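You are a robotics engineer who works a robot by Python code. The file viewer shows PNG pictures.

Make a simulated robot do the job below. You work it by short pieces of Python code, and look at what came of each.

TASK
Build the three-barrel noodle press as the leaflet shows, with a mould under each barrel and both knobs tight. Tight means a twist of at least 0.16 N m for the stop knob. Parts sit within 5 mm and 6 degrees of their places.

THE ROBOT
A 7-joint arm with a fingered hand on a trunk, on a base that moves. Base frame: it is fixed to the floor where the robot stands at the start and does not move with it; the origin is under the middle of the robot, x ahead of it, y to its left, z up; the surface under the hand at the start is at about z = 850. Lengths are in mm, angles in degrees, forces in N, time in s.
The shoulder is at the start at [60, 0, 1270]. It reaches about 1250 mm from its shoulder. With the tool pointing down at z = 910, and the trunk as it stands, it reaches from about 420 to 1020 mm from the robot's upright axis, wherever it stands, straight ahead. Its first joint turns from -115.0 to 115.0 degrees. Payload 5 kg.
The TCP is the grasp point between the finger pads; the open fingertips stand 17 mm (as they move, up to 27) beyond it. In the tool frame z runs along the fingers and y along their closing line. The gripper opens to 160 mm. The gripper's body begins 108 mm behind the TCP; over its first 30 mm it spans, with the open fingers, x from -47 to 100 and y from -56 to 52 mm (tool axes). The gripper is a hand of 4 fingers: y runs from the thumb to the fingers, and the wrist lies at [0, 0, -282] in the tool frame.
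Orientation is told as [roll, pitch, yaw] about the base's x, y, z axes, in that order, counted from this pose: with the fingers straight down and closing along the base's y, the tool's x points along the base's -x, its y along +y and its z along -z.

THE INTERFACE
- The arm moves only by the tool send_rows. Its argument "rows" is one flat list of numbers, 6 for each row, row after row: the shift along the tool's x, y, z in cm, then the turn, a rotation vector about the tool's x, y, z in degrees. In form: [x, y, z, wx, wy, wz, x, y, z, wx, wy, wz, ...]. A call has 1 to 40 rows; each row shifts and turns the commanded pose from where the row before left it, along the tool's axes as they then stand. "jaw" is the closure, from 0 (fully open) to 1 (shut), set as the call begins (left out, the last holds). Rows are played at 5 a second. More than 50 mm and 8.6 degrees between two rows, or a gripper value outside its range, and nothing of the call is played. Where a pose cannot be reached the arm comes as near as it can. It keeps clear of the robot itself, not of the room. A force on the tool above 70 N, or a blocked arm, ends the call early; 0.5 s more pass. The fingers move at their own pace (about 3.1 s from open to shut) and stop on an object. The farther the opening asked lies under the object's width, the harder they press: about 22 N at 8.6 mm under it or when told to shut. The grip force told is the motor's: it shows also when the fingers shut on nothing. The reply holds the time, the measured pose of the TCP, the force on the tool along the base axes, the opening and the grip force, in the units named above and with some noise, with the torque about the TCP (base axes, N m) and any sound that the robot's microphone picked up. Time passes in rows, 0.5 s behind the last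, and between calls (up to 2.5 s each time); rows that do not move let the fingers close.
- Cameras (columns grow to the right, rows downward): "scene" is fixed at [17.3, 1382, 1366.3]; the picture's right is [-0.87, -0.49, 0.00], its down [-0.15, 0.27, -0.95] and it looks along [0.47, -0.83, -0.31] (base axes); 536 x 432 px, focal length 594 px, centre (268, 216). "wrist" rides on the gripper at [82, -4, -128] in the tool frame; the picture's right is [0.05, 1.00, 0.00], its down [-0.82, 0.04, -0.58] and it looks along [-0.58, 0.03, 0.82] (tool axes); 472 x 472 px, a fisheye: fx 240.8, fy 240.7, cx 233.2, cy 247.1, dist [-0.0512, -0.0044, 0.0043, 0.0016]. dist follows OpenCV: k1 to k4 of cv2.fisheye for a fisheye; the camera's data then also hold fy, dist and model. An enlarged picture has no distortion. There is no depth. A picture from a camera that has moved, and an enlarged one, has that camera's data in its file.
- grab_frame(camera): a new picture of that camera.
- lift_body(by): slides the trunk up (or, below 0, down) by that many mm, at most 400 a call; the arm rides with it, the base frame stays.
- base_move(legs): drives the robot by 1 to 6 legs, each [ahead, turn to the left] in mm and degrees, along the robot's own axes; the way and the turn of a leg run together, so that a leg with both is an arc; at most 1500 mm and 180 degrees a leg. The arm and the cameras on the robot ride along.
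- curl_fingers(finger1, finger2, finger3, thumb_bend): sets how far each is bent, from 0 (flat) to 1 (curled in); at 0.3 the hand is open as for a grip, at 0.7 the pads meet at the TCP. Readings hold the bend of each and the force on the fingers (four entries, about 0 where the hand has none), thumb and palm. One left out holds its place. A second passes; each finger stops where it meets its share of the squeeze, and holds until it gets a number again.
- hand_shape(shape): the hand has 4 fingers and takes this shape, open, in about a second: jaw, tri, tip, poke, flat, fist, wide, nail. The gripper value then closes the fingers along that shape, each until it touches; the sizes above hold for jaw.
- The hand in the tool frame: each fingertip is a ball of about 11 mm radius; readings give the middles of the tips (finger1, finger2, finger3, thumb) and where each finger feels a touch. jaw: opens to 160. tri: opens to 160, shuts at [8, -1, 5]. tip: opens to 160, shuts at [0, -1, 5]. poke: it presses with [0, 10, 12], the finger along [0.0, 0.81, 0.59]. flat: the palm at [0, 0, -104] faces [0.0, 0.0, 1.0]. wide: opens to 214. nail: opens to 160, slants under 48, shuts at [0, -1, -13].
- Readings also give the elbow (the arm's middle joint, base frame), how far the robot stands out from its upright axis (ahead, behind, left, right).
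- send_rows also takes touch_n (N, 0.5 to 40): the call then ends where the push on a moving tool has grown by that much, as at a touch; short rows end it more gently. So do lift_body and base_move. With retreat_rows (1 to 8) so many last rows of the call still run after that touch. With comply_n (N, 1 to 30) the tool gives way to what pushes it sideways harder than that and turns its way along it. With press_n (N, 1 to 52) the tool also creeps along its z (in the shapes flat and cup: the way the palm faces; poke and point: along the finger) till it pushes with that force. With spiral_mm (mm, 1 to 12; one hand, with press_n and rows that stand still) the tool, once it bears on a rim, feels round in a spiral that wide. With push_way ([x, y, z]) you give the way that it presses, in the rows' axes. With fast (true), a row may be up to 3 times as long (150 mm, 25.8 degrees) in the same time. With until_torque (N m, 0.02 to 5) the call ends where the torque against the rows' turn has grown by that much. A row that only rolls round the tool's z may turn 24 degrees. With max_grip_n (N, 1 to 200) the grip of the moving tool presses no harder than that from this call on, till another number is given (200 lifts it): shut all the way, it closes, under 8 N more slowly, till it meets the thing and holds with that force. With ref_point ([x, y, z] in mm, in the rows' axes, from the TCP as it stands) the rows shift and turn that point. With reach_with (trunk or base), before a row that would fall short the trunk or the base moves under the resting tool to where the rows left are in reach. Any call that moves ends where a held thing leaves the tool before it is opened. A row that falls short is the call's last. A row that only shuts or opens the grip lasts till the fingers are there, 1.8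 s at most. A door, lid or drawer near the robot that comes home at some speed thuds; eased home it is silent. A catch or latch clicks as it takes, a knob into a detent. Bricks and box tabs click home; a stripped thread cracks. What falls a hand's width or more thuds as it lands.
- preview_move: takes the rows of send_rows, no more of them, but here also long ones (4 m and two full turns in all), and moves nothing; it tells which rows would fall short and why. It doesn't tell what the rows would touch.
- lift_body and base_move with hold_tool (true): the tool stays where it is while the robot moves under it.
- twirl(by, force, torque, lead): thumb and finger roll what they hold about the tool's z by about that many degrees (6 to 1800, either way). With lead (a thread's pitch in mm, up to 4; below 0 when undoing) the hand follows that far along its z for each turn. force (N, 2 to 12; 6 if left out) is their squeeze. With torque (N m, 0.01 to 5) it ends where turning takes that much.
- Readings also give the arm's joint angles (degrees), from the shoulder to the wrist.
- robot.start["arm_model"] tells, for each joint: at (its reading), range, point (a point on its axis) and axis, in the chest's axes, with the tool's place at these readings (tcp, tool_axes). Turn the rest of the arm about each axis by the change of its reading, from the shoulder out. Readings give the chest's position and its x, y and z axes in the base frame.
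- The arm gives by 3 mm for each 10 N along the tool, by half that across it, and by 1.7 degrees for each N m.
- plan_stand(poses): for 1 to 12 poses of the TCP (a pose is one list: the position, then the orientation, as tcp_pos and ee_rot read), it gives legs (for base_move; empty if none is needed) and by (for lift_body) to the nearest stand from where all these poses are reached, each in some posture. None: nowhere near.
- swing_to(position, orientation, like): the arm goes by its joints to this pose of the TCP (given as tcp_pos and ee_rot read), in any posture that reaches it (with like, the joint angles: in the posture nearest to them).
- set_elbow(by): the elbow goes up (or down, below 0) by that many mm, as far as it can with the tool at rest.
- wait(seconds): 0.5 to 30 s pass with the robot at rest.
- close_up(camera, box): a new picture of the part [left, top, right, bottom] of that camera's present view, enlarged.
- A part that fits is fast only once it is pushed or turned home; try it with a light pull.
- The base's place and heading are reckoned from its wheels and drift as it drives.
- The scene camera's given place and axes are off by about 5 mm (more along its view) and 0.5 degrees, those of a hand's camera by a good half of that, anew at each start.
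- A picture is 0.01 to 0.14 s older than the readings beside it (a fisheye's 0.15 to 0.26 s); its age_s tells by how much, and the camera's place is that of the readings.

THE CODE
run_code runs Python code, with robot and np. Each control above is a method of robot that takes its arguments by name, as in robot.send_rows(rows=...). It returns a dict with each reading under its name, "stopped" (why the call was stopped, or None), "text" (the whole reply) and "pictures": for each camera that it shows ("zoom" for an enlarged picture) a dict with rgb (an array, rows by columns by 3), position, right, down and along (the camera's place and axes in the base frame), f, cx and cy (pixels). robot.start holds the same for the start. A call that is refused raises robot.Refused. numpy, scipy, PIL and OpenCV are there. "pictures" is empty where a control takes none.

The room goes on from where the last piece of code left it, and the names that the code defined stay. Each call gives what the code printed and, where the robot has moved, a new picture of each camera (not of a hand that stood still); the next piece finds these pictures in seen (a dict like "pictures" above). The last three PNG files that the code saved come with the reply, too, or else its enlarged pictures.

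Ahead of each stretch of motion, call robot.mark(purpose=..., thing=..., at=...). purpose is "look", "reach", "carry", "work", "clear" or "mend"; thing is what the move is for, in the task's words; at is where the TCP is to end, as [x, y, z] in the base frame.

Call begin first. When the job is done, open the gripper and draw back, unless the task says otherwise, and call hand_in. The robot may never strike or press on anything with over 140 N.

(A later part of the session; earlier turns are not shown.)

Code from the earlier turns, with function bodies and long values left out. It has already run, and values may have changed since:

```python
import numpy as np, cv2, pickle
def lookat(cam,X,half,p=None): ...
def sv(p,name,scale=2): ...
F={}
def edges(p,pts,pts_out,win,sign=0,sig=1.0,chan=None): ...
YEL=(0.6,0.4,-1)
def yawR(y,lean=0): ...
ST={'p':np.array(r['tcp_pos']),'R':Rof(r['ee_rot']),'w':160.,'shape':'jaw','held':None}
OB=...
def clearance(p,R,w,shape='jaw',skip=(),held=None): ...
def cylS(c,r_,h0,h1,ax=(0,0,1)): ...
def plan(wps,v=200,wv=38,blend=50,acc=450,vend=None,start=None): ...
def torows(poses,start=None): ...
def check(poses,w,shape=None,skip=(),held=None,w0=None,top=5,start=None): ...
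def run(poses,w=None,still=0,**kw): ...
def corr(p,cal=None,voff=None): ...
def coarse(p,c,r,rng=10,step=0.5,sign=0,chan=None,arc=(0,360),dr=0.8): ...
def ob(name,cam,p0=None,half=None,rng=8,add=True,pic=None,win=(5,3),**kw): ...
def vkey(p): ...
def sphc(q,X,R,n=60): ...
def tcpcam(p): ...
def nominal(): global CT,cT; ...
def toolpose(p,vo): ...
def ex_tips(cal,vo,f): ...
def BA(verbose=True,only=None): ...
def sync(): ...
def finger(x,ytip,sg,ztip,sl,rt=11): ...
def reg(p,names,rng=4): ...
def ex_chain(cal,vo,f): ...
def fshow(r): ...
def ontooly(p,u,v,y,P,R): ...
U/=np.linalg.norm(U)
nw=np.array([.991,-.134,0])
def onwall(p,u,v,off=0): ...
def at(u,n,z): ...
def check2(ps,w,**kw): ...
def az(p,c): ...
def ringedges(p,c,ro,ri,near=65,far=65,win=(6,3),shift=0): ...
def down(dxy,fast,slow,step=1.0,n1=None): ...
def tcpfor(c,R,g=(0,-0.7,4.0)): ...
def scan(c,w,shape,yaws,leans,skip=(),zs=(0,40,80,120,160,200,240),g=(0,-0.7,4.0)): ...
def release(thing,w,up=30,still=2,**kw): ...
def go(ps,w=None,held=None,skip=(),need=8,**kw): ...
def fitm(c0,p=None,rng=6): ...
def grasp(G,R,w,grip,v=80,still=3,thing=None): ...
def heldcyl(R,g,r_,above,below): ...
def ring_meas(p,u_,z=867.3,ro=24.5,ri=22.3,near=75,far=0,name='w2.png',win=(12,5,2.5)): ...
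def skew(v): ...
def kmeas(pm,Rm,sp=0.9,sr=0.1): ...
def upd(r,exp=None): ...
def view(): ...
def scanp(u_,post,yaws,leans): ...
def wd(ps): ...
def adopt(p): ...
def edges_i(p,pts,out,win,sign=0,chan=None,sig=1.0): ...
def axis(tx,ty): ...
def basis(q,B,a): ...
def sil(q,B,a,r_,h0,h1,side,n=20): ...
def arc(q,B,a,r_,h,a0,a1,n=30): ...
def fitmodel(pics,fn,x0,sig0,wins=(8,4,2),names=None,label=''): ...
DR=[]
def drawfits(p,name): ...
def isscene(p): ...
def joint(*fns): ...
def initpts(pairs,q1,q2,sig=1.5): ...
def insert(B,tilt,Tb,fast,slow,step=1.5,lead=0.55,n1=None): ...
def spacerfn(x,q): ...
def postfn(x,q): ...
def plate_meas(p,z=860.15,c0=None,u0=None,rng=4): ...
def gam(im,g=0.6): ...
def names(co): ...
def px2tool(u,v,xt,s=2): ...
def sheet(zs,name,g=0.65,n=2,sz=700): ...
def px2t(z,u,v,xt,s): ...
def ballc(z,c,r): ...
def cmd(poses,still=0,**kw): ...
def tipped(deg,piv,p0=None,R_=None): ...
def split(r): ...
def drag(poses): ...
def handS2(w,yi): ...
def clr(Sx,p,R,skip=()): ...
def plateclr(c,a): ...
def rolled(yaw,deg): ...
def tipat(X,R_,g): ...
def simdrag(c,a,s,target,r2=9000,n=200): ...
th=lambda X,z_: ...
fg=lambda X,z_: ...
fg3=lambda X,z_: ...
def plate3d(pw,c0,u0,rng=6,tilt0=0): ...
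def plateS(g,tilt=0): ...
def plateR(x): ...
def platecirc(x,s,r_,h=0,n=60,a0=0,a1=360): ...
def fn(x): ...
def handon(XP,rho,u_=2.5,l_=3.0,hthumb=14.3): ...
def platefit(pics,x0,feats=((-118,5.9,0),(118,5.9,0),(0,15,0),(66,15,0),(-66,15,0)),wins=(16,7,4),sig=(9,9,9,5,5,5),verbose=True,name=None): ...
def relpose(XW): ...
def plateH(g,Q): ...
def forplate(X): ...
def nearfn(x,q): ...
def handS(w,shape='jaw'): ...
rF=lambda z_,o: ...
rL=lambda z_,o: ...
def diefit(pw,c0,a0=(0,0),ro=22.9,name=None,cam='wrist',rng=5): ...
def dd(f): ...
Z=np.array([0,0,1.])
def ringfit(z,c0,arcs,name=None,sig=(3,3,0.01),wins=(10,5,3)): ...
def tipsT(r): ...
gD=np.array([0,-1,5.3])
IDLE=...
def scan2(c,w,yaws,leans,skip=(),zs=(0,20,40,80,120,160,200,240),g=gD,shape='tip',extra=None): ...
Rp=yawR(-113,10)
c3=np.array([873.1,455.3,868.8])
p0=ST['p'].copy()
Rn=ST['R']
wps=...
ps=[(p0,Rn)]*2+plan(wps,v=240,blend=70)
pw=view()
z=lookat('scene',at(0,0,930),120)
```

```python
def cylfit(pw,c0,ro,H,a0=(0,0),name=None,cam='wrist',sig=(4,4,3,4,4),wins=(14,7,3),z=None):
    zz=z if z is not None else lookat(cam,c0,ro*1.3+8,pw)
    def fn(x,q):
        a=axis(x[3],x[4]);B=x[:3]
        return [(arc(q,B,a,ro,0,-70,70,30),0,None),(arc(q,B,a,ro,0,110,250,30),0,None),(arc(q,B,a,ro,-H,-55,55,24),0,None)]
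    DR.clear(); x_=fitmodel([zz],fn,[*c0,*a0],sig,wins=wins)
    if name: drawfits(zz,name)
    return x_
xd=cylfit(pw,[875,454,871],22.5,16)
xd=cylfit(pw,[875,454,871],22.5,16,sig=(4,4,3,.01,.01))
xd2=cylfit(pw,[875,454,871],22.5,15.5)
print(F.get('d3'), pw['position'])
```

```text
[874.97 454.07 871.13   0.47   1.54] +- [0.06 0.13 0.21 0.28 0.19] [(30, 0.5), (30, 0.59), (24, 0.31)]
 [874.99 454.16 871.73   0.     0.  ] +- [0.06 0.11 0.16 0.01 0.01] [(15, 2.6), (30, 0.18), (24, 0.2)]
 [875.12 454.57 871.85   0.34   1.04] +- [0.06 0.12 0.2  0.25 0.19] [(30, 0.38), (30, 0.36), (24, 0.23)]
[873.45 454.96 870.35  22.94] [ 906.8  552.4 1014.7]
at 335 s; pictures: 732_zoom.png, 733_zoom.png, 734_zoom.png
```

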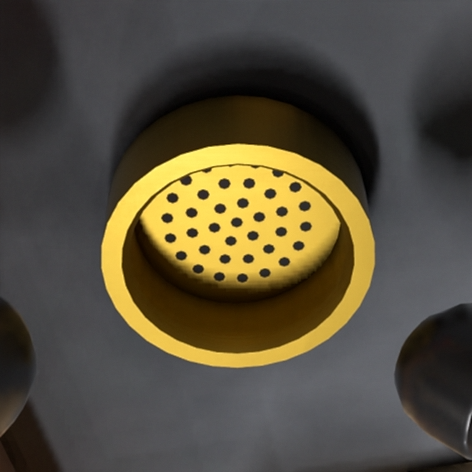

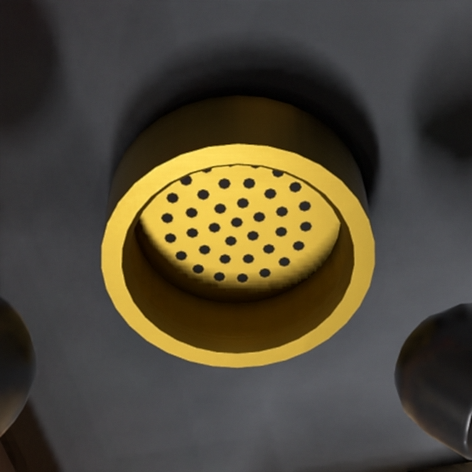

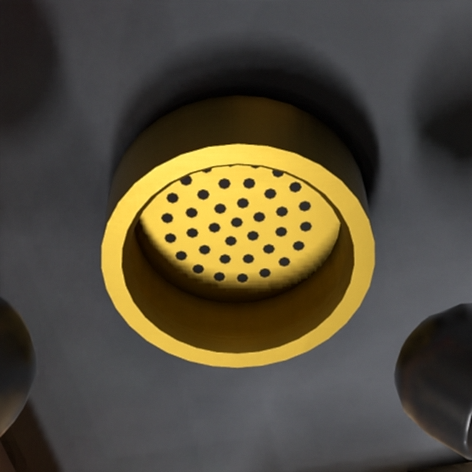

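```python
c3=np.array([874.8,454.0,868.5])
pt=tcpfor(c3,Rp,gD); d=pt-ST['p']; print(d)
ps=down(d[:2],-d[2],0,n1=6)
check(ps,54,skip=('floor',),top=4)
r=run(ps,touch_n=4)
if not r['stopped']:
    r=run([],w=36,still=5,max_grip_n=6)
    print(r['fingertips'])
pw=view()
```

```text
[  4.04  -1.26 -29.19]
6 rows; clearance [('d3', (1.5, 5)), ('bar', (9.2, 5)), ('rimB', (9.2, 5)), ('c3', (34.4, 5))]
t 337.0 tcp [877.2, 454.6, 874.9] [0.1, -9.9, -112.9] F [-0.5, -0.2, 2.0] T [-0.03, -0.04, -0.04] w 53.6 grip 0.1 [0.0, 1.9, 0.0, 0.0, 0.1, 0.0] 
   dev [ 1.12  0.14  1.18 -0.04 -0.02 -0.06] est [876.43 454.49 874.07]
    ['touch: [-, [6.3, 37.2, 19.4], -, -]', 'stops so far: 1, the hardest at 72 N']
t 338.5 tcp [876.4, 455.0, 874.4] [-0.2, -9.9, -112.8] F [-0.47, 0.28, 2.71] T [0.08, 0.15, -0.03] w 42.3 grip 5.6 [0.1, 4.4, 0.0, 0.1, 7.5, 0.0] 
   dev [-0.03  0.51  0.33  0.08  0.26  0.  ] est [876.42 454.51 874.09]
    ['touch: [-, [-1.3, 21.6, 6.4], -, [3.8, -29.6, 10.2]]', 'stops so far: 1, the hardest at 72 N']
[[29.5, 109.1, -4.0], [0.5, 30.1, 5.8], [-29.8, 105.2, 0.7], [0.1, -34.0, 3.9]]
at 338 s; pictures: scene, wrist
```

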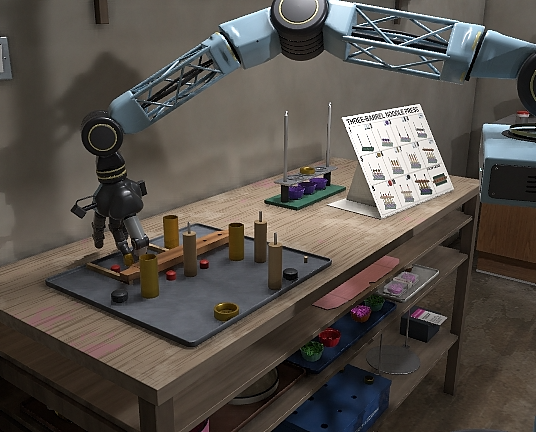

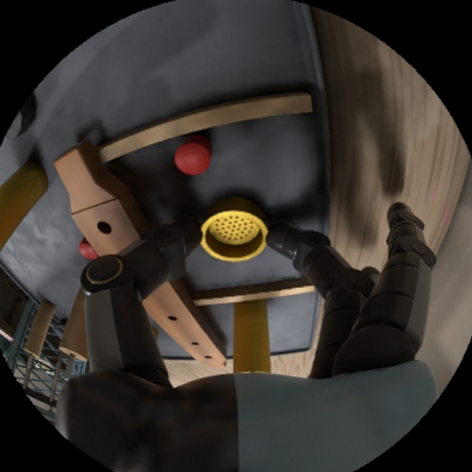

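```python
OB.pop('d3',None)
xd=cylfit(pw,c3+[0,0,2],22.5,15.3)
gh=ST['R'].T@(xd[:3]-ST['p']); print(gh)
R2=yawR(-103,10)
ring2=np.array([774.65,-226.4,929])-66*U
ph=tcpfor(ring2+[0,0,14+15.3],R2,gh)
held=np.vstack([heldcyl(ST['R'],gh,23,0,15.5),IDLE])
p0=ST['p'].copy()
wps=[(p0+[0,0,110],ST['R']),(at(230,-25,1185),R2),(at(-45,-15,1190),R2),(ph+[0,0,90]+4*U,R2),(ph,R2)]
ps=[(p0+[0,0,2],ST['R']),(p0+[0,0,8],ST['R'])]
ps+=plan(wps,v=230,blend=60,start=ps[-1])
m=check(ps[2:],42.5,held=held,skip=('floor',),top=8,start=ps[1])
Wr=np.array([p_+R_@[0,0,-282] for p_,R_ in ps]); print(Wr[:,2].max(), (Wr@nw)[Wr[:,2]>1385].max())
```

```text
[873.27 450.1  865.43  -0.76  -1.03] +- [0.1  0.2  0.28 0.36 0.22] [(24, 0.47), (19, 0.56), (23, 0.49)]
[-3.99 -0.96  9.28]
26 rows; clearance [('ring2', (12.7, 25)), ('bar', (16.4, 0)), ('plate', (16.7, 25)), ('D1', (20.1, 25)), ('rimB', (20.1, 0)), ('ring1', (21.0, 25)), ('postF', (23.0, 25)), ('stick0', (28.2, 0))]
1466.6260154121037 794.2590238196565
at 338 s; pictures: 739_zoom.png
```

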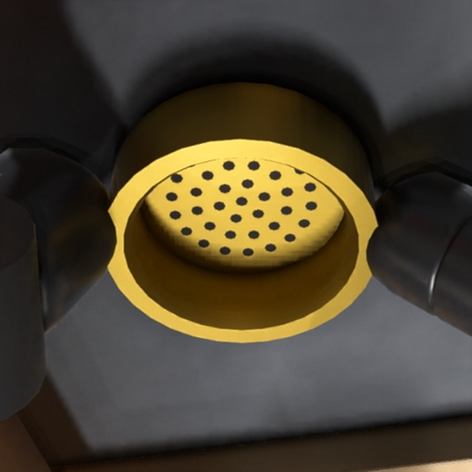

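```python
xd=cylfit(pw,[874.8,454,870],22.5,15.3,name='d.png',wins=(20,7,3))
xd=cylfit(pw,[874.8,454,870],22.5,15.3,name='d2.png',wins=(8,5,3))
print(ST['p'],ST['pm'])
```

```text
[873.26 450.19 865.53  -0.57  -1.14] +- [0.1  0.19 0.26 0.36 0.21] [(24, 0.44), (20, 0.59), (24, 0.49)]
 [873.26 450.15 865.48  -0.72  -1.07] +- [0.1  0.2  0.27 0.36 0.21] [(24, 0.46), (19, 0.63), (24, 0.53)]
[876.3  454.81 873.89] [876.4 455.  874.4]
at 338 s; pictures: d.png, d2.png
```

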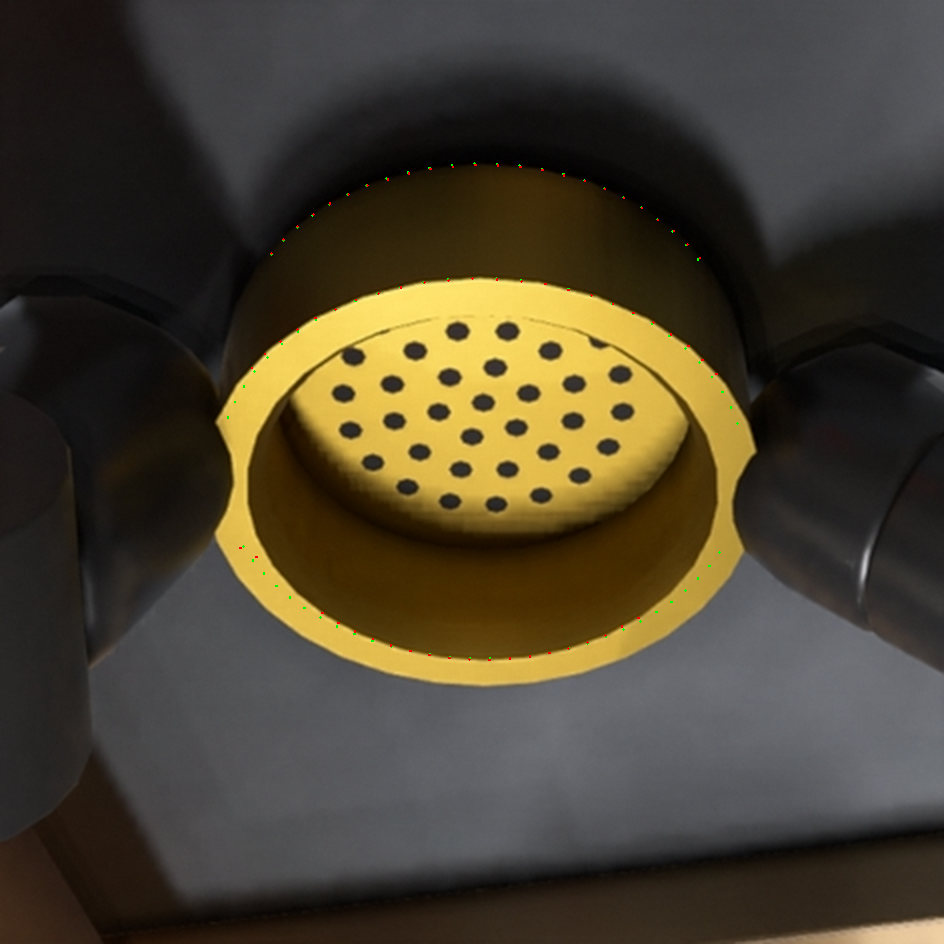

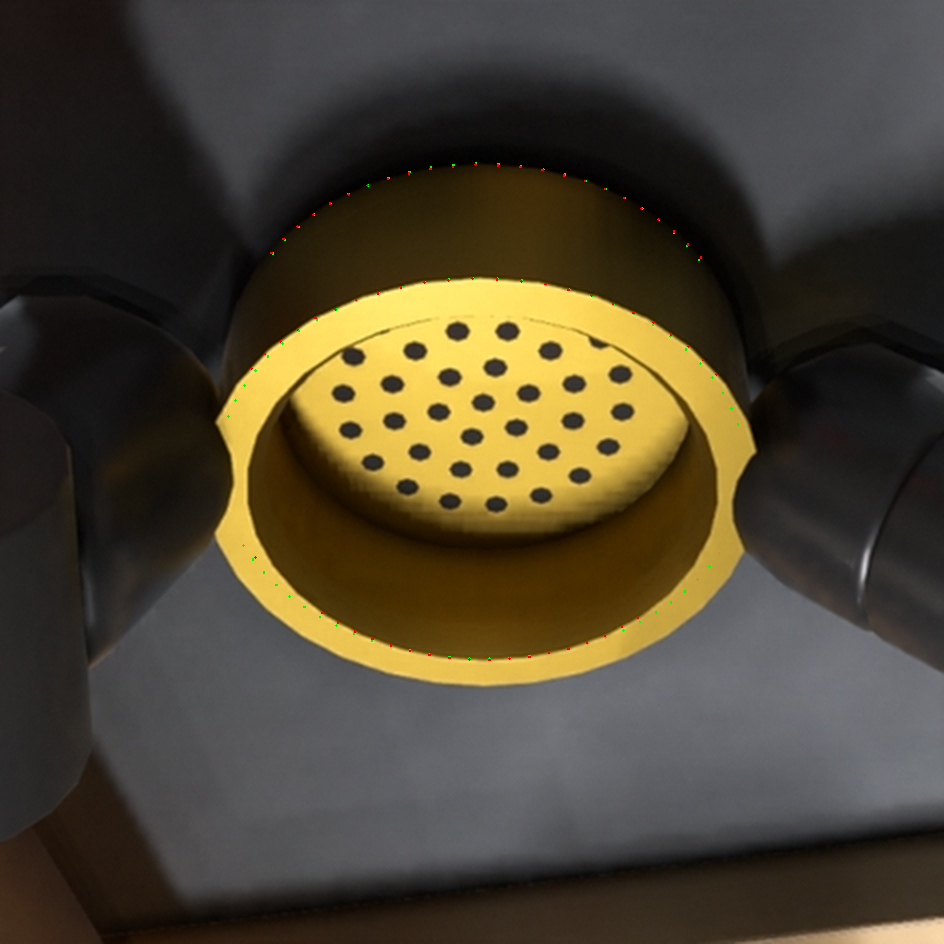

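```python
def cylfit(pw,c0,ro,H,a0=(0,0),name=None,cam='wrist',sig=(4,4,3,4,4),wins=(14,7,3),z=None,ch=None):
    zz=z if z is not None else lookat(cam,c0,ro*1.3+8,pw)
    ch=YEL if ch is None else ch
    def fn(x,q):
        a=axis(x[3],x[4]);B=x[:3]
        return [(arc(q,B,a,ro,0,-65,65,30),-1,ch),(arc(q,B,a,ro,0,120,240,30),-1,ch),(arc(q,B,a,ro,-H,-55,55,24),-1,ch)]
    DR.clear(); x_=fitmodel([zz],fn,[*c0,*a0],sig,wins=wins)
    if name: drawfits(zz,name)
    return x_
xd=cylfit(pw,[874.8,454,870],22.5,15.3,name='d.png',wins=(20,7,3))
gh=ST['R'].T@(xd[:3]-ST['p']); print(gh,YEL)
```

```text
[874.63 453.89 871.63   0.04   0.7 ] +- [0.07 0.13 0.18 0.2  0.16] [(30, 0.34), (30, 0.22), (24, 0.29)]
[-1.09 -1.18  2.48] (0.6, 0.4, -1)
at 338 s; pictures: d.png
```

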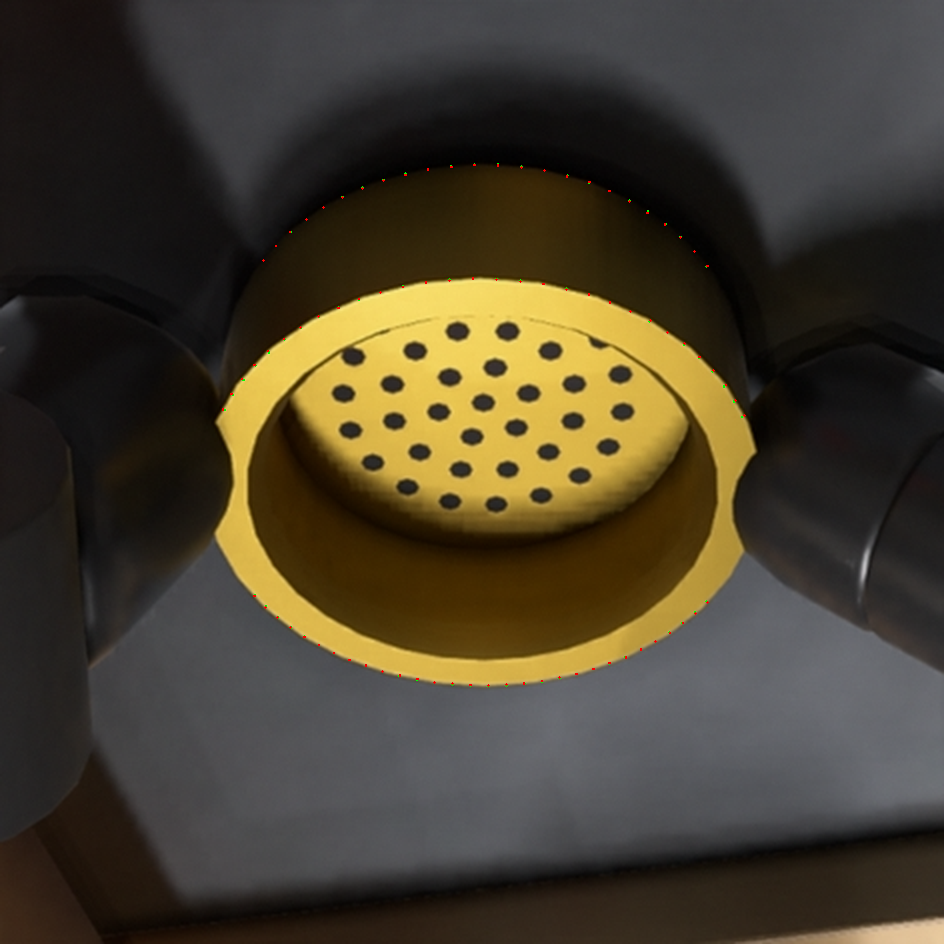

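```python
ph=tcpfor(ring2+[0,0,14+15.3],R2,gh)
held=np.vstack([heldcyl(ST['R'],gh,23,0,15.5),IDLE])
p0=ST['p'].copy()
wps=[(p0+[0,0,110],ST['R']),(at(230,-25,1180),R2),(at(-45,-15,1185),R2),(ph+[0,0,90]+4*U,R2),(ph,R2)]
ps=[(p0+[0,0,2],ST['R']),(p0+[0,0,8],ST['R'])]
ps+=plan(wps,v=230,blend=60,start=ps[-1])
m=check(ps[2:],42.5,held=held,skip=('floor',),top=8,start=ps[1])
assert m>10
robot.mark(purpose='carry',thing='die',at=(ph-[0,0,18]).tolist())
r=go(ps,held=held,need=0,still=5)
pw=view()
xd=cylfit(pw,ST['p']+ST['R']@gh,22.5,15.3,name='d.png'); print(ST['R'].T@(xd[:3]-ST['p']))
z2=lookat('wrist',ring2,40,pw)
xr=ringfit(z2,ring2,[(23.5,0,-75,75,30),(27.2,0,-60,60,30)],'r1.png',wins=(10,4,3))
```

```text
26 rows; clearance [('ring2', (12.7, 25)), ('bar', (16.4, 0)), ('plate', (16.7, 25)), ('postF', (18.9, 25)), ('D1', (20.1, 25)), ('rimB', (20.1, 0)), ('ring1', (21.0, 25)), ('stick0', (28.2, 0))]
28 rows; clearance [('ring2', (12.7, 27)), ('bar', (13.0, 0)), ('rimB', (13.7, 0)), ('plate', (16.7, 27)), ('postF', (18.9, 27))]
wrist high: max z 1462, max n 794
t 345.2 tcp [767.4, -291.3, 960.2] [-0.1, -10.1, -103.2] F [0.04, 0.17, -0.98] T [0.02, -0.02, -0.01] w 41.0 grip 5.7 [0.0, 4.6, 0.0, 0.0, 4.8, 0.0] 
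   dev [-0.23 -0.65 -0.36 -0.08  0.12 -0.22] est [ 767.39 -290.92  960.41]
    ['touch: [-, [0.0, 22.2, 5.1], -, [1.1, -22.8, 3.4]]', 'stops so far: 1, the hardest at 72 N']
 [ 766.27 -292.58  957.54   -0.52   -1.17] +- [0.06 0.15 0.19 0.23 0.16] [(21, 0.21), (30, 0.1), (24, 0.27)]
[-1.16 -0.54  3.16]
 [ 766.88 -290.69  929.  ] +- [0.04 0.03 0.01] [(30, 0.27), (30, 0.17)]
at 345 s; pictures: scene, wrist, d.png, r1.png
```

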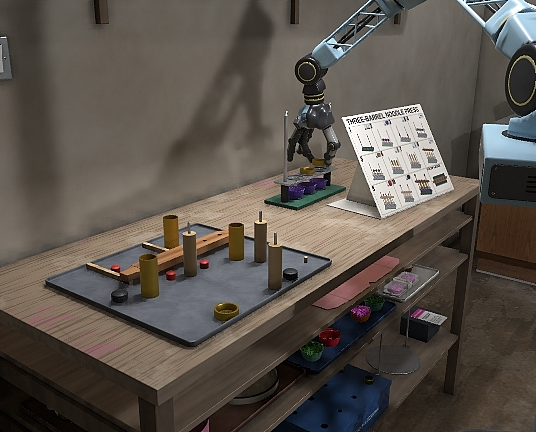

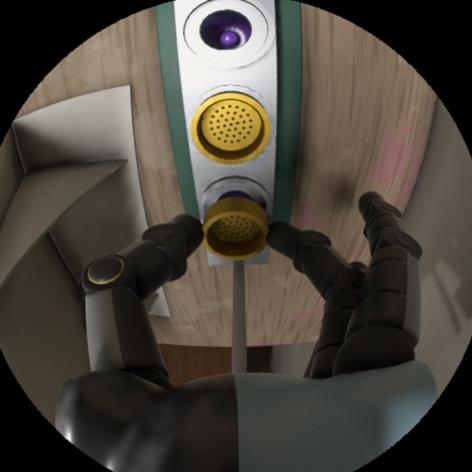

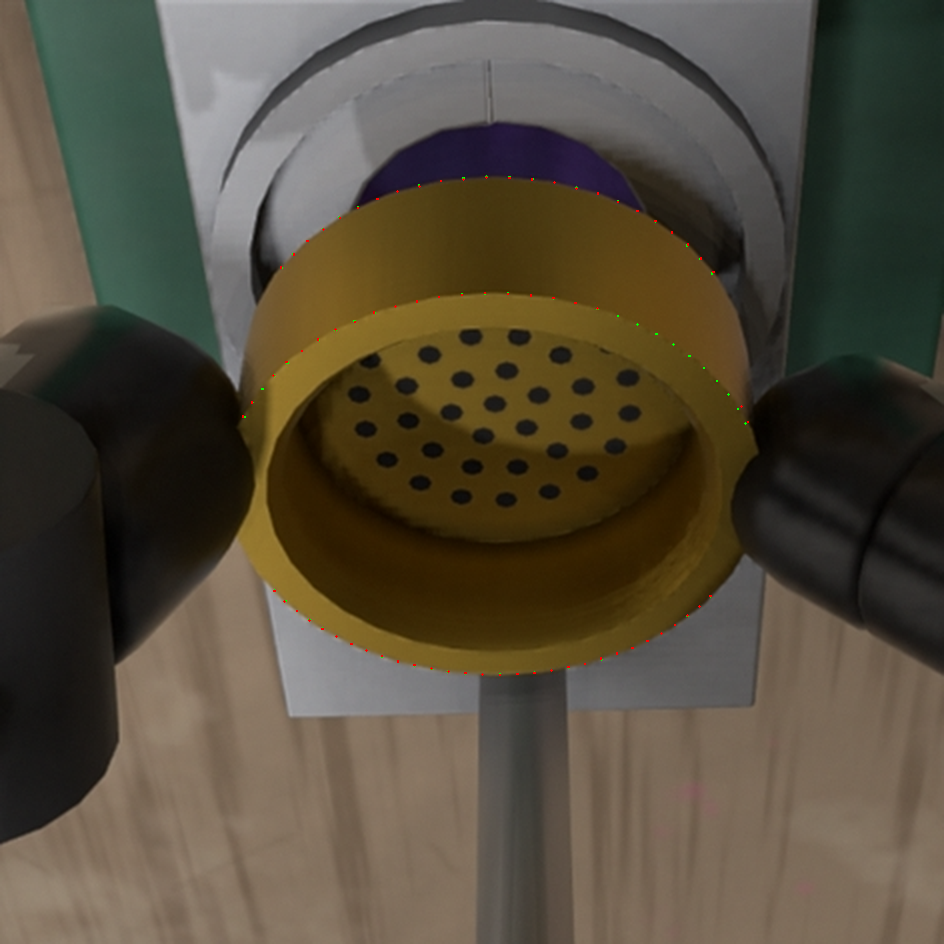

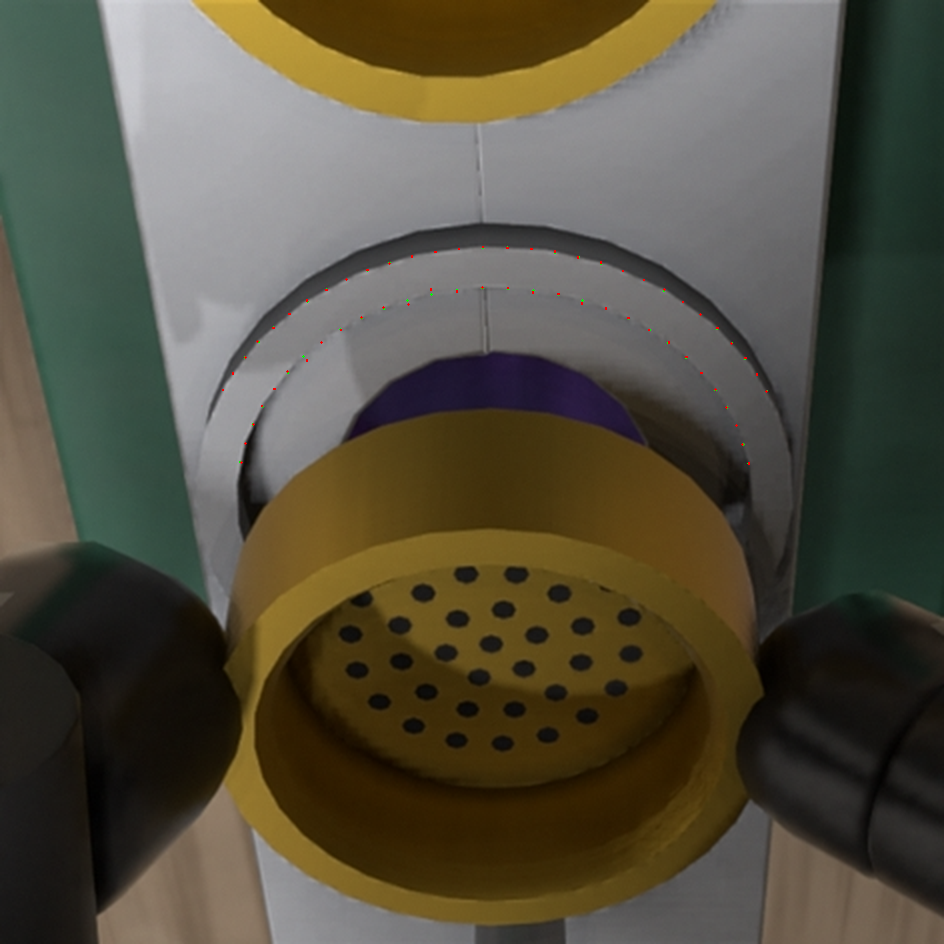

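```python
zz=lookat('wrist',[774.7,-226.4,938],38,pw)
def topfit(zz,c0,ro,ri,name=None,sig=(3,3,3),wins=(12,5,3),ang=(-180,180)):
    def fn(x,q): return [(arc(q,x[:3],Z,ro,0,*ang,60),-1,YEL)]+([(arc(q,x[:3],Z,ri,0,100,260,30),1,YEL)] if ri else [])
    DR.clear(); x_=fitmodel([zz],fn,list(c0),sig,wins=wins)
    if name: drawfits(zz,name)
    return x_
x1=topfit(zz,[774.7,-226.4,940.3],22.5,0,'a.png')
z0=lookat('wrist',at(66,0,927),36,pw)
xr0=ringfit(z0,np.array([774.7,-226.4,928.8])+66*U,[(15,-4,-180,180,50),(23.5,0,-60,60,30)],'r0.png',sig=(3,3,2))
print(x1-66*U,xr0-132*U,xr)
```

```text
[ 775.77 -224.73  941.88] +- [0.04 0.05 0.17] [(60, 0.12)]
 [ 784.13 -160.99  927.59] +- [0.08 0.11 0.47] [(49, 0.22), (29, 1.1)]
[ 767.26 -290.18  941.88] [ 767.12 -291.89  927.59] [ 766.88 -290.69  929.  ]
at 345 s; pictures: a.png, r0.png
```

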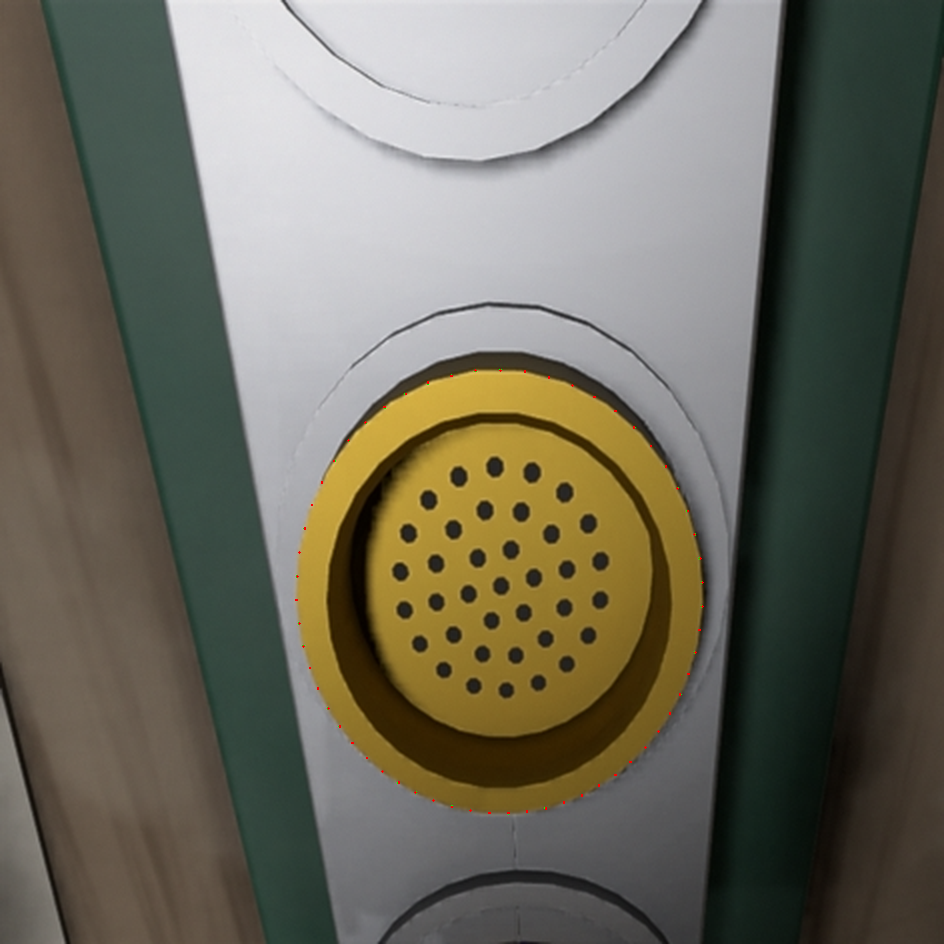

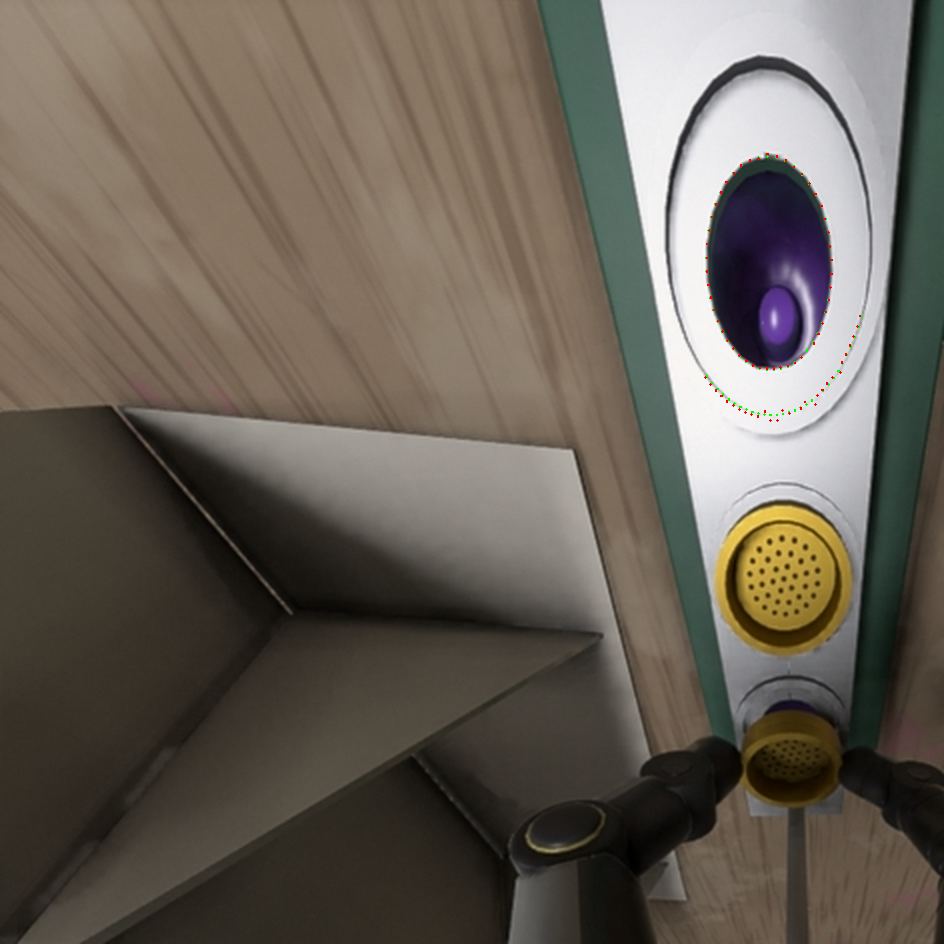

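```python
B=np.array([766.35,-292.6,942.0])
ps=insert(B,xd[3:]*0.8,(766.9,-290.95),10,9,step=1.0)
r=run(ps,touch_n=2)
pw=view(); xd=cylfit(pw,ST['p']+ST['R']@gh,22.6,15.3,name='d.png'); print(r['stopped'])
```

```text
t 348.2 tcp [768.6, -289.3, 945.7] [-0.1, -10.8, -103.2] F [0.3, 0.9, -0.7] T [-0.01, 0.01, 0.01] w 41.0 grip 5.9 [0.0, 4.8, 0.1, 0.1, 4.9, 0.1] STOP: stopped in row 12: the force on the tool changed by as much as was asked; the commanded po
   dev [ 0.74 -0.2   4.28  0.21 -0.18 -0.13] est [ 768.01 -289.46  945.65]
    ['touch: [-, [0.0, 22.8, 5.3], -, [1.1, -23.0, 4.0]]', 'stops so far: 1, the hardest at 72 N']
 [ 767.33 -290.6   942.61   -0.     -0.01] +- [0.08 0.3  0.34 0.2  0.25] [(30, 0.25), (30, 0.12), (3, 1.61)]
stopped in row 12: the force on the tool changed by as much as was asked; the commanded pose now lies on the row's line, as far along as the tool got
at 348 s; pictures: scene, wrist, d.png
```

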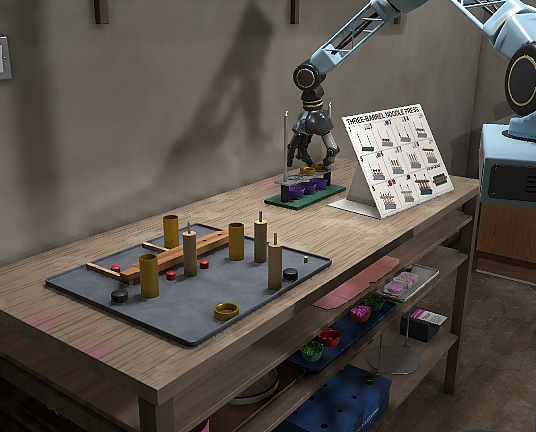

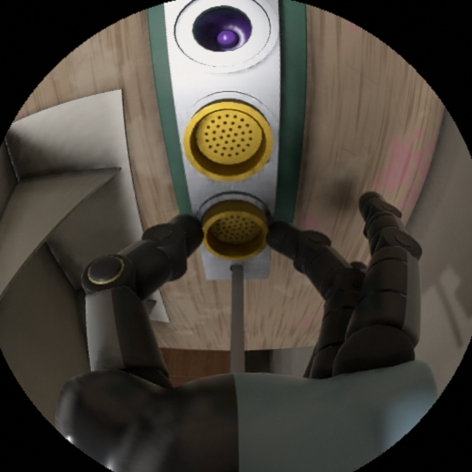

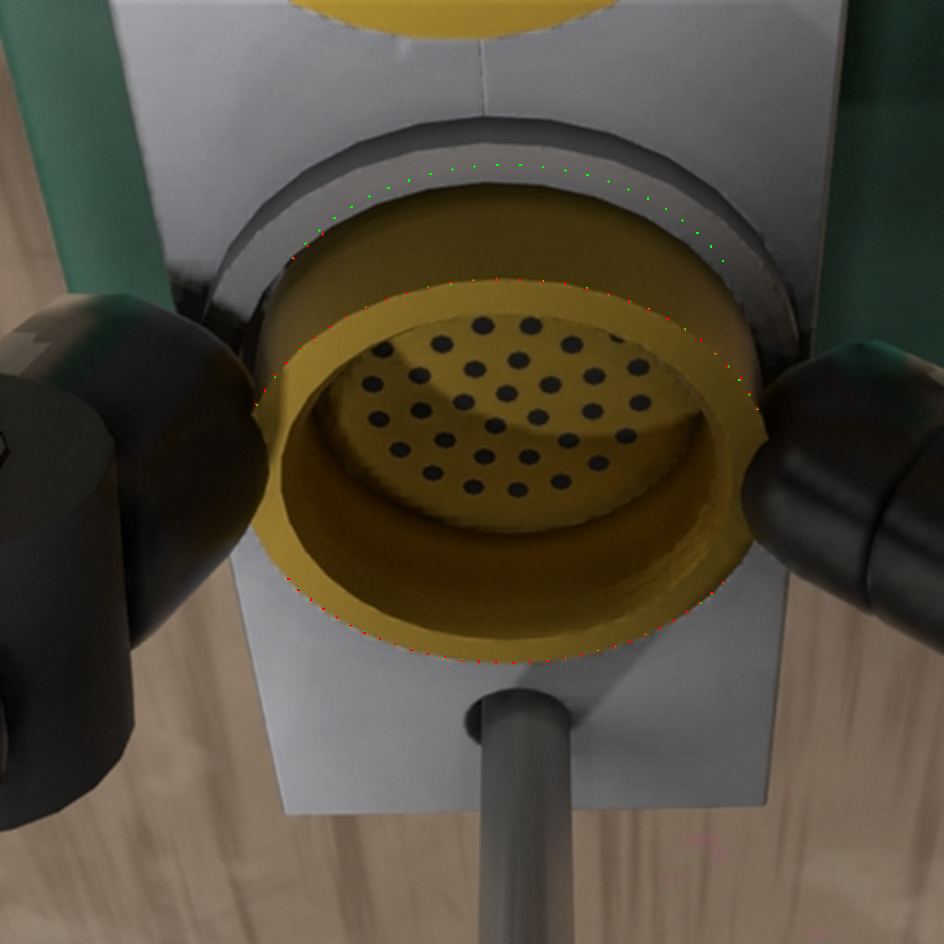

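```python
OB['D2']=(766.8,-291.3,23,925,941.3)
Rp=yawR(5,10)
c1=np.array([559.6,562,868.8])
p0=ST['p'].copy(); Rn=ST['R']
wps=[(p0+[0,0,80]+4*U,Rn),(at(-40,-20,1180),Rn),(at(200,-30,1175),yawR(-75,10)),(tcpfor(c1+[0,-30,190],Rp,gD),Rp),(tcpfor(c1+[0,0,90],Rp,gD),Rp),(tcpfor(c1+[0,0,28],Rp,gD),Rp)]
ps=[(p0,Rn)]*2+plan(wps,v=240,blend=70)
check(ps,53,skip=('floor','D2','ring2','plate'),top=8)
robot.mark(purpose='reach',thing='die',at=tcpfor(c1,Rp,gD).tolist())
r=go(ps,w=53,skip=('D2','ring2','plate'),need=10,still=5)
pw=view(); xd=cylfit(pw,c1+[0,0,2.5],22.6,15.3,name='d.png',wins=(20,7,3))
z=lookat('scene',at(0,0,930),120); sv(z,'s.png',1)
```

```text
30 rows; clearance [('d1', (18.1, 29)), ('postF', (22.0, 0)), ('rimF', (27.8, 29)), ('postN', (29.2, 10)), ('ring1', (31.9, 0)), ('D1', (33.8, 0)), ('m2', (36.0, 0)), ('rimL', (37.5, 29))]
30 rows; clearance [('d1', (18.1, 29)), ('postF', (22.0, 0)), ('rimF', (27.8, 29)), ('postN', (29.2, 10)), ('ring1', (31.9, 0))]
wrist high: max z 1456, max n 792
t 356.1 tcp [556.0, 565.9, 899.4] [-0.3, -9.9, 5.1] F [0.21, 0.02, -0.13] T [0.01, 0.03, -0.02] w 52.8 grip 0.1 [0.0, 0.0, 0.0, 0.1, 0.0, 0.1] 
   dev [-2.6   2.98 -2.62 -0.3   0.07  0.05] est [556.99 564.15 899.93]
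    ['stops so far: 1, the hardest at 72 N']
 [559.95 559.85 872.47  -0.51  -0.09] +- [0.17 0.04 0.24 0.2  0.21] [(30, 0.2), (30, 0.14), (11, 0.25)]
at 356 s; pictures: scene, wrist, d.png, s.png
```

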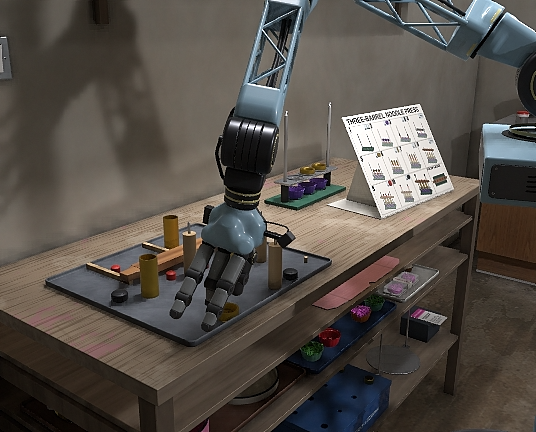

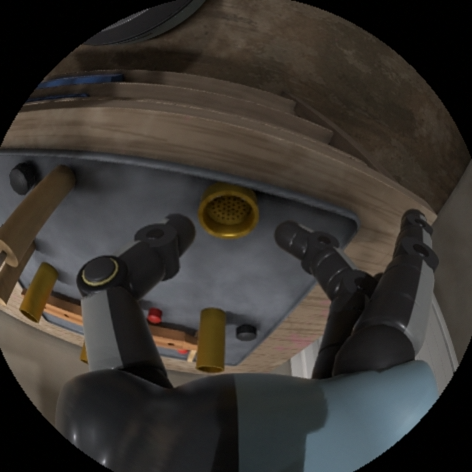

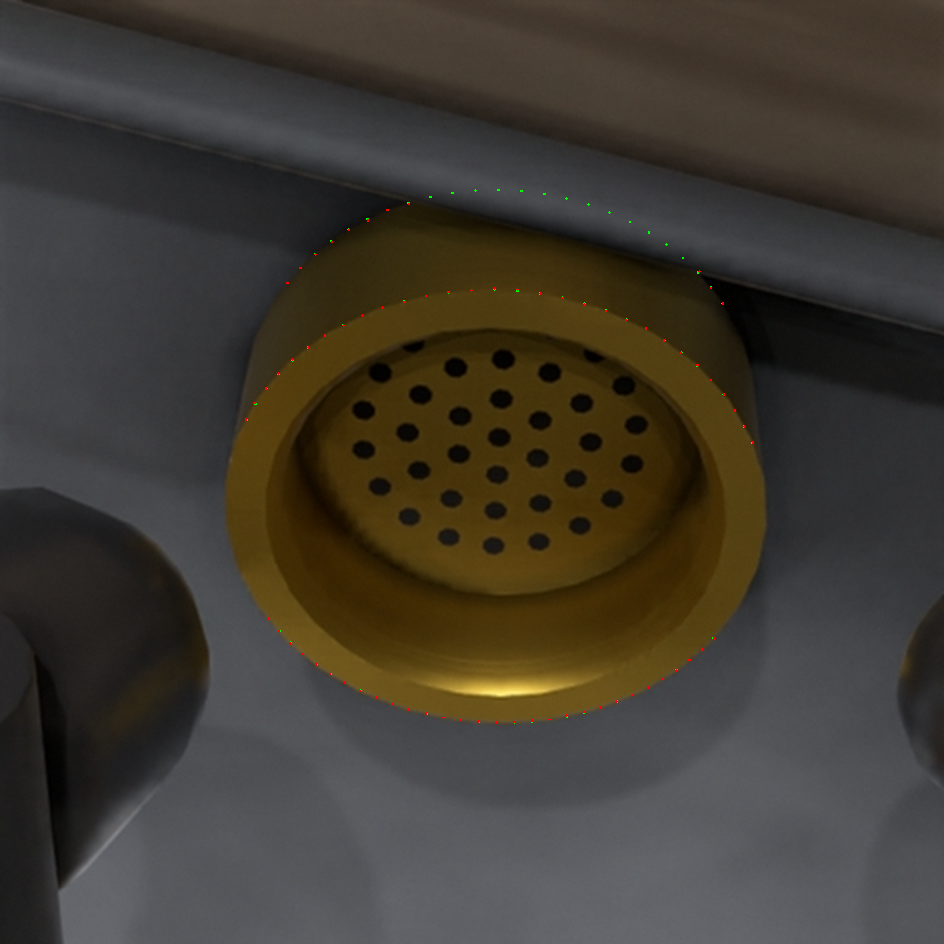

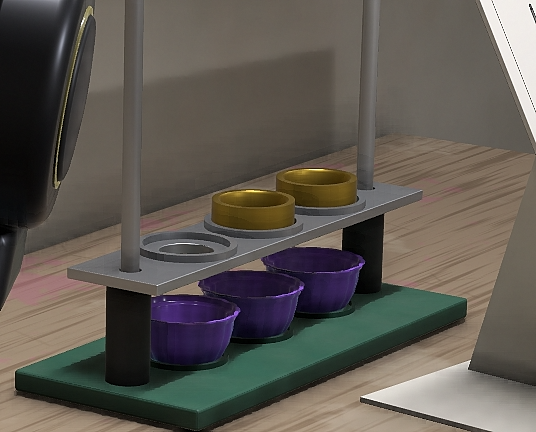

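```python
pw=view(); xd=cylfit(pw,xd[:3],22.6,15.3,wins=(14,7,3),name='d.png'); print(ST['p'],toolpose(pw,{})[0],pw['age_s'] if 'age_s' in pw else '')
```

```text
[559.92 559.85 872.53  -0.49  -0.09] +- [0.16 0.04 0.23 0.19 0.21] [(30, 0.18), (30, 0.13), (11, 0.11)]
[556.62 565.1  899.65] [555.87 567.16 899.04] 0.216
at 356 s; pictures: d.png
```

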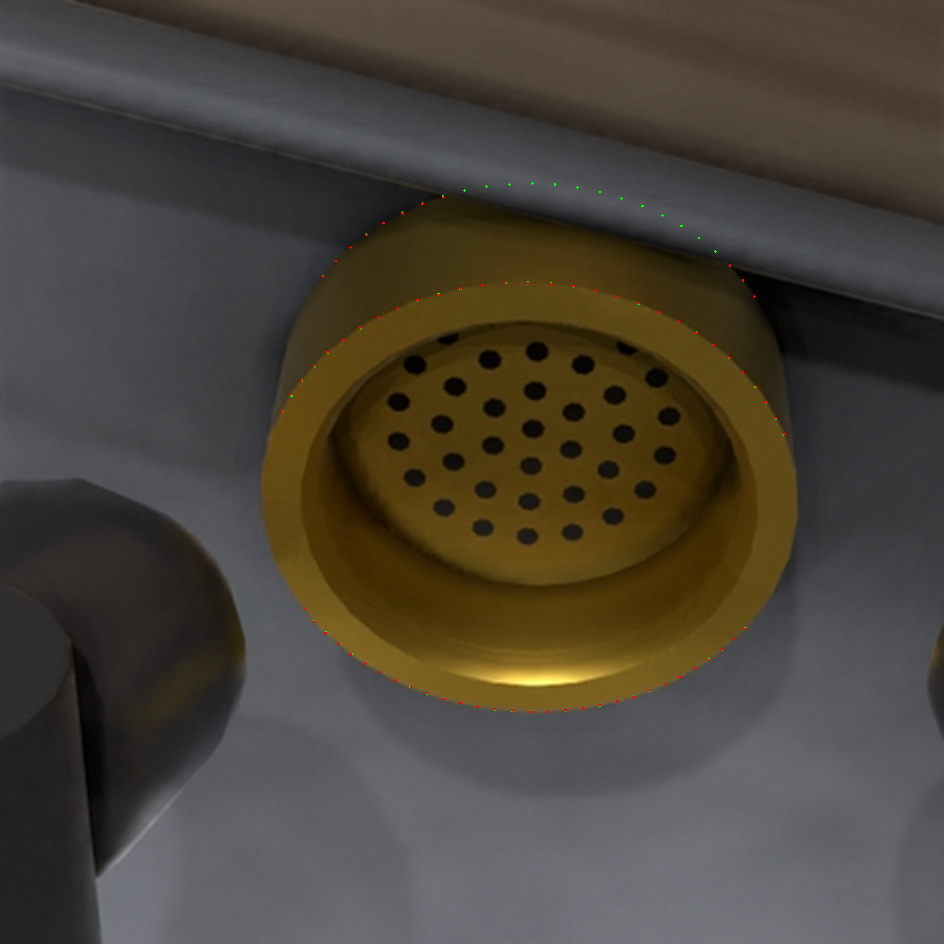

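```python
c1=np.array([xd[0]-0.3,xd[1],xd[2]-2.5])
pt=tcpfor(c1,ST['R'],gD); d=pt-ST['p']; print(d)
ps=down(d[:2],-d[2],0,n1=6)
r=run(ps,touch_n=4)
if not r['stopped']:
    r=run([],w=36,still=5,max_grip_n=6)
    print(r['fingertips'])
pw=view()
xd=cylfit(pw,xd[:3],22.6,15.3,name='d.png',wins=(20,7,3))
gh=ST['R'].T@(xd[:3]-ST['p']); print(gh)
```

```text
[  2.01  -4.32 -24.4 ]
t 358.2 tcp [557.2, 558.8, 873.9] [-0.2, -9.7, 5.0] F [-0.4, -0.8, 1.3] T [0.01, -0.01, 0.01] w 53.0 grip 0.0 [0.0, 1.2, 0.0, 0.0, 0.5, 0.0] STOP: stopped in row 6: the force on the tool changed by as much as was asked; the commanded pos
   dev [-1.43 -1.98 -1.35 -0.08  0.17 -0.08] est [558.19 559.94 873.78]
    ['touch: [-, [5.9, 35.5, 18.1], -, [7.6, -44.8, 18.7]]', 'stops so far: 1, the hardest at 72 N']
 [558.95 561.49 870.57  -0.44  -0.1 ] +- [0.2  0.05 0.24 0.22 0.19] [(26, 0.27), (30, 0.15), (10, 0.47)]
[-0.53  1.33  3.05]
at 358 s; pictures: scene, wrist, d.png
```

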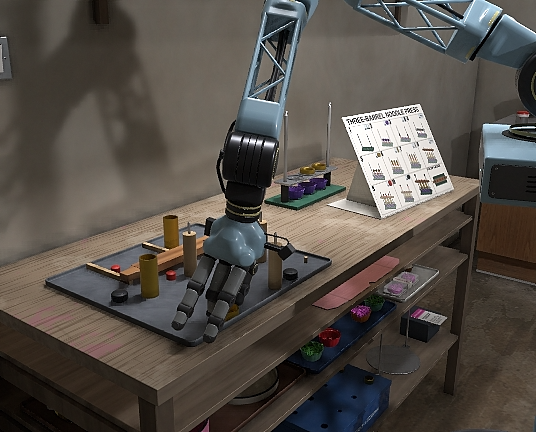

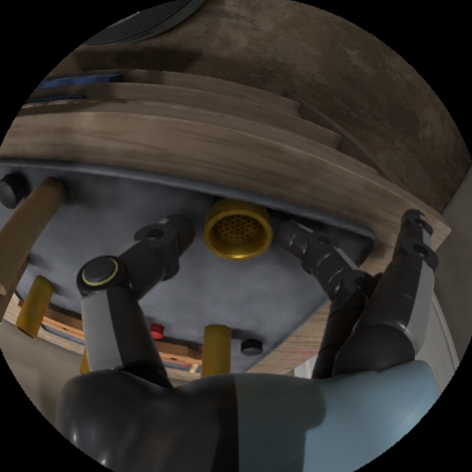

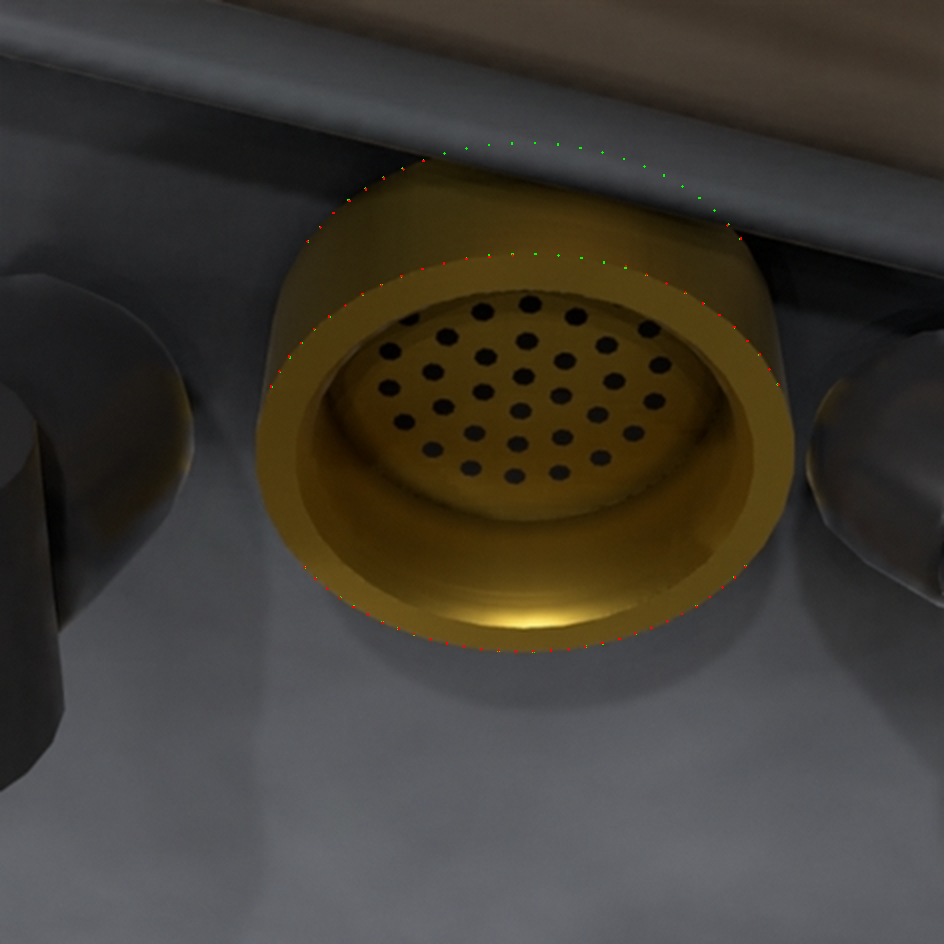

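```python
q=ST['p']+ST['R']@[0,2.1,0]+[0,0,0.6]
r=run([(q,ST['R'])],w=36,still=4,max_grip_n=6)
print(r['fingertips'])
pw=view()
xd=cylfit(pw,xd[:3],22.6,15.3,name='d.png',wins=(20,7,3))
gh=ST['R'].T@(xd[:3]-ST['p']); print(gh)
```

```text
t 359.7 tcp [558.6, 561.7, 874.0] [-0.2, -9.7, 5.0] F [0.16, 0.0, 0.14] T [0.04, -0.01, -0.01] w 42.0 grip 5.9 [0.0, 5.1, 0.0, 0.0, 5.3, 0.1] 
   dev [ 0.75 -0.48 -0.08 -0.05  0.09 -0.06] est [557.88 562.16 874.07]
    ['touch: [-, [-0.8, 22.3, 6.0], -, [-1.5, -23.4, 3.9]]', 'stops so far: 1, the hardest at 72 N']
[[30.5, 106.1, -0.4], [0.2, 30.9, 5.6], [-29.8, 108.7, -1.7], [-0.9, -34.1, 4.1]]
 [558.52 561.56 871.22  -0.41  -0.12] +- [0.18 0.04 0.22 0.19 0.19] [(29, 0.22), (30, 0.13), (10, 0.33)]
[-0.05 -0.57  2.94]
at 360 s; pictures: scene, wrist, d.png
```

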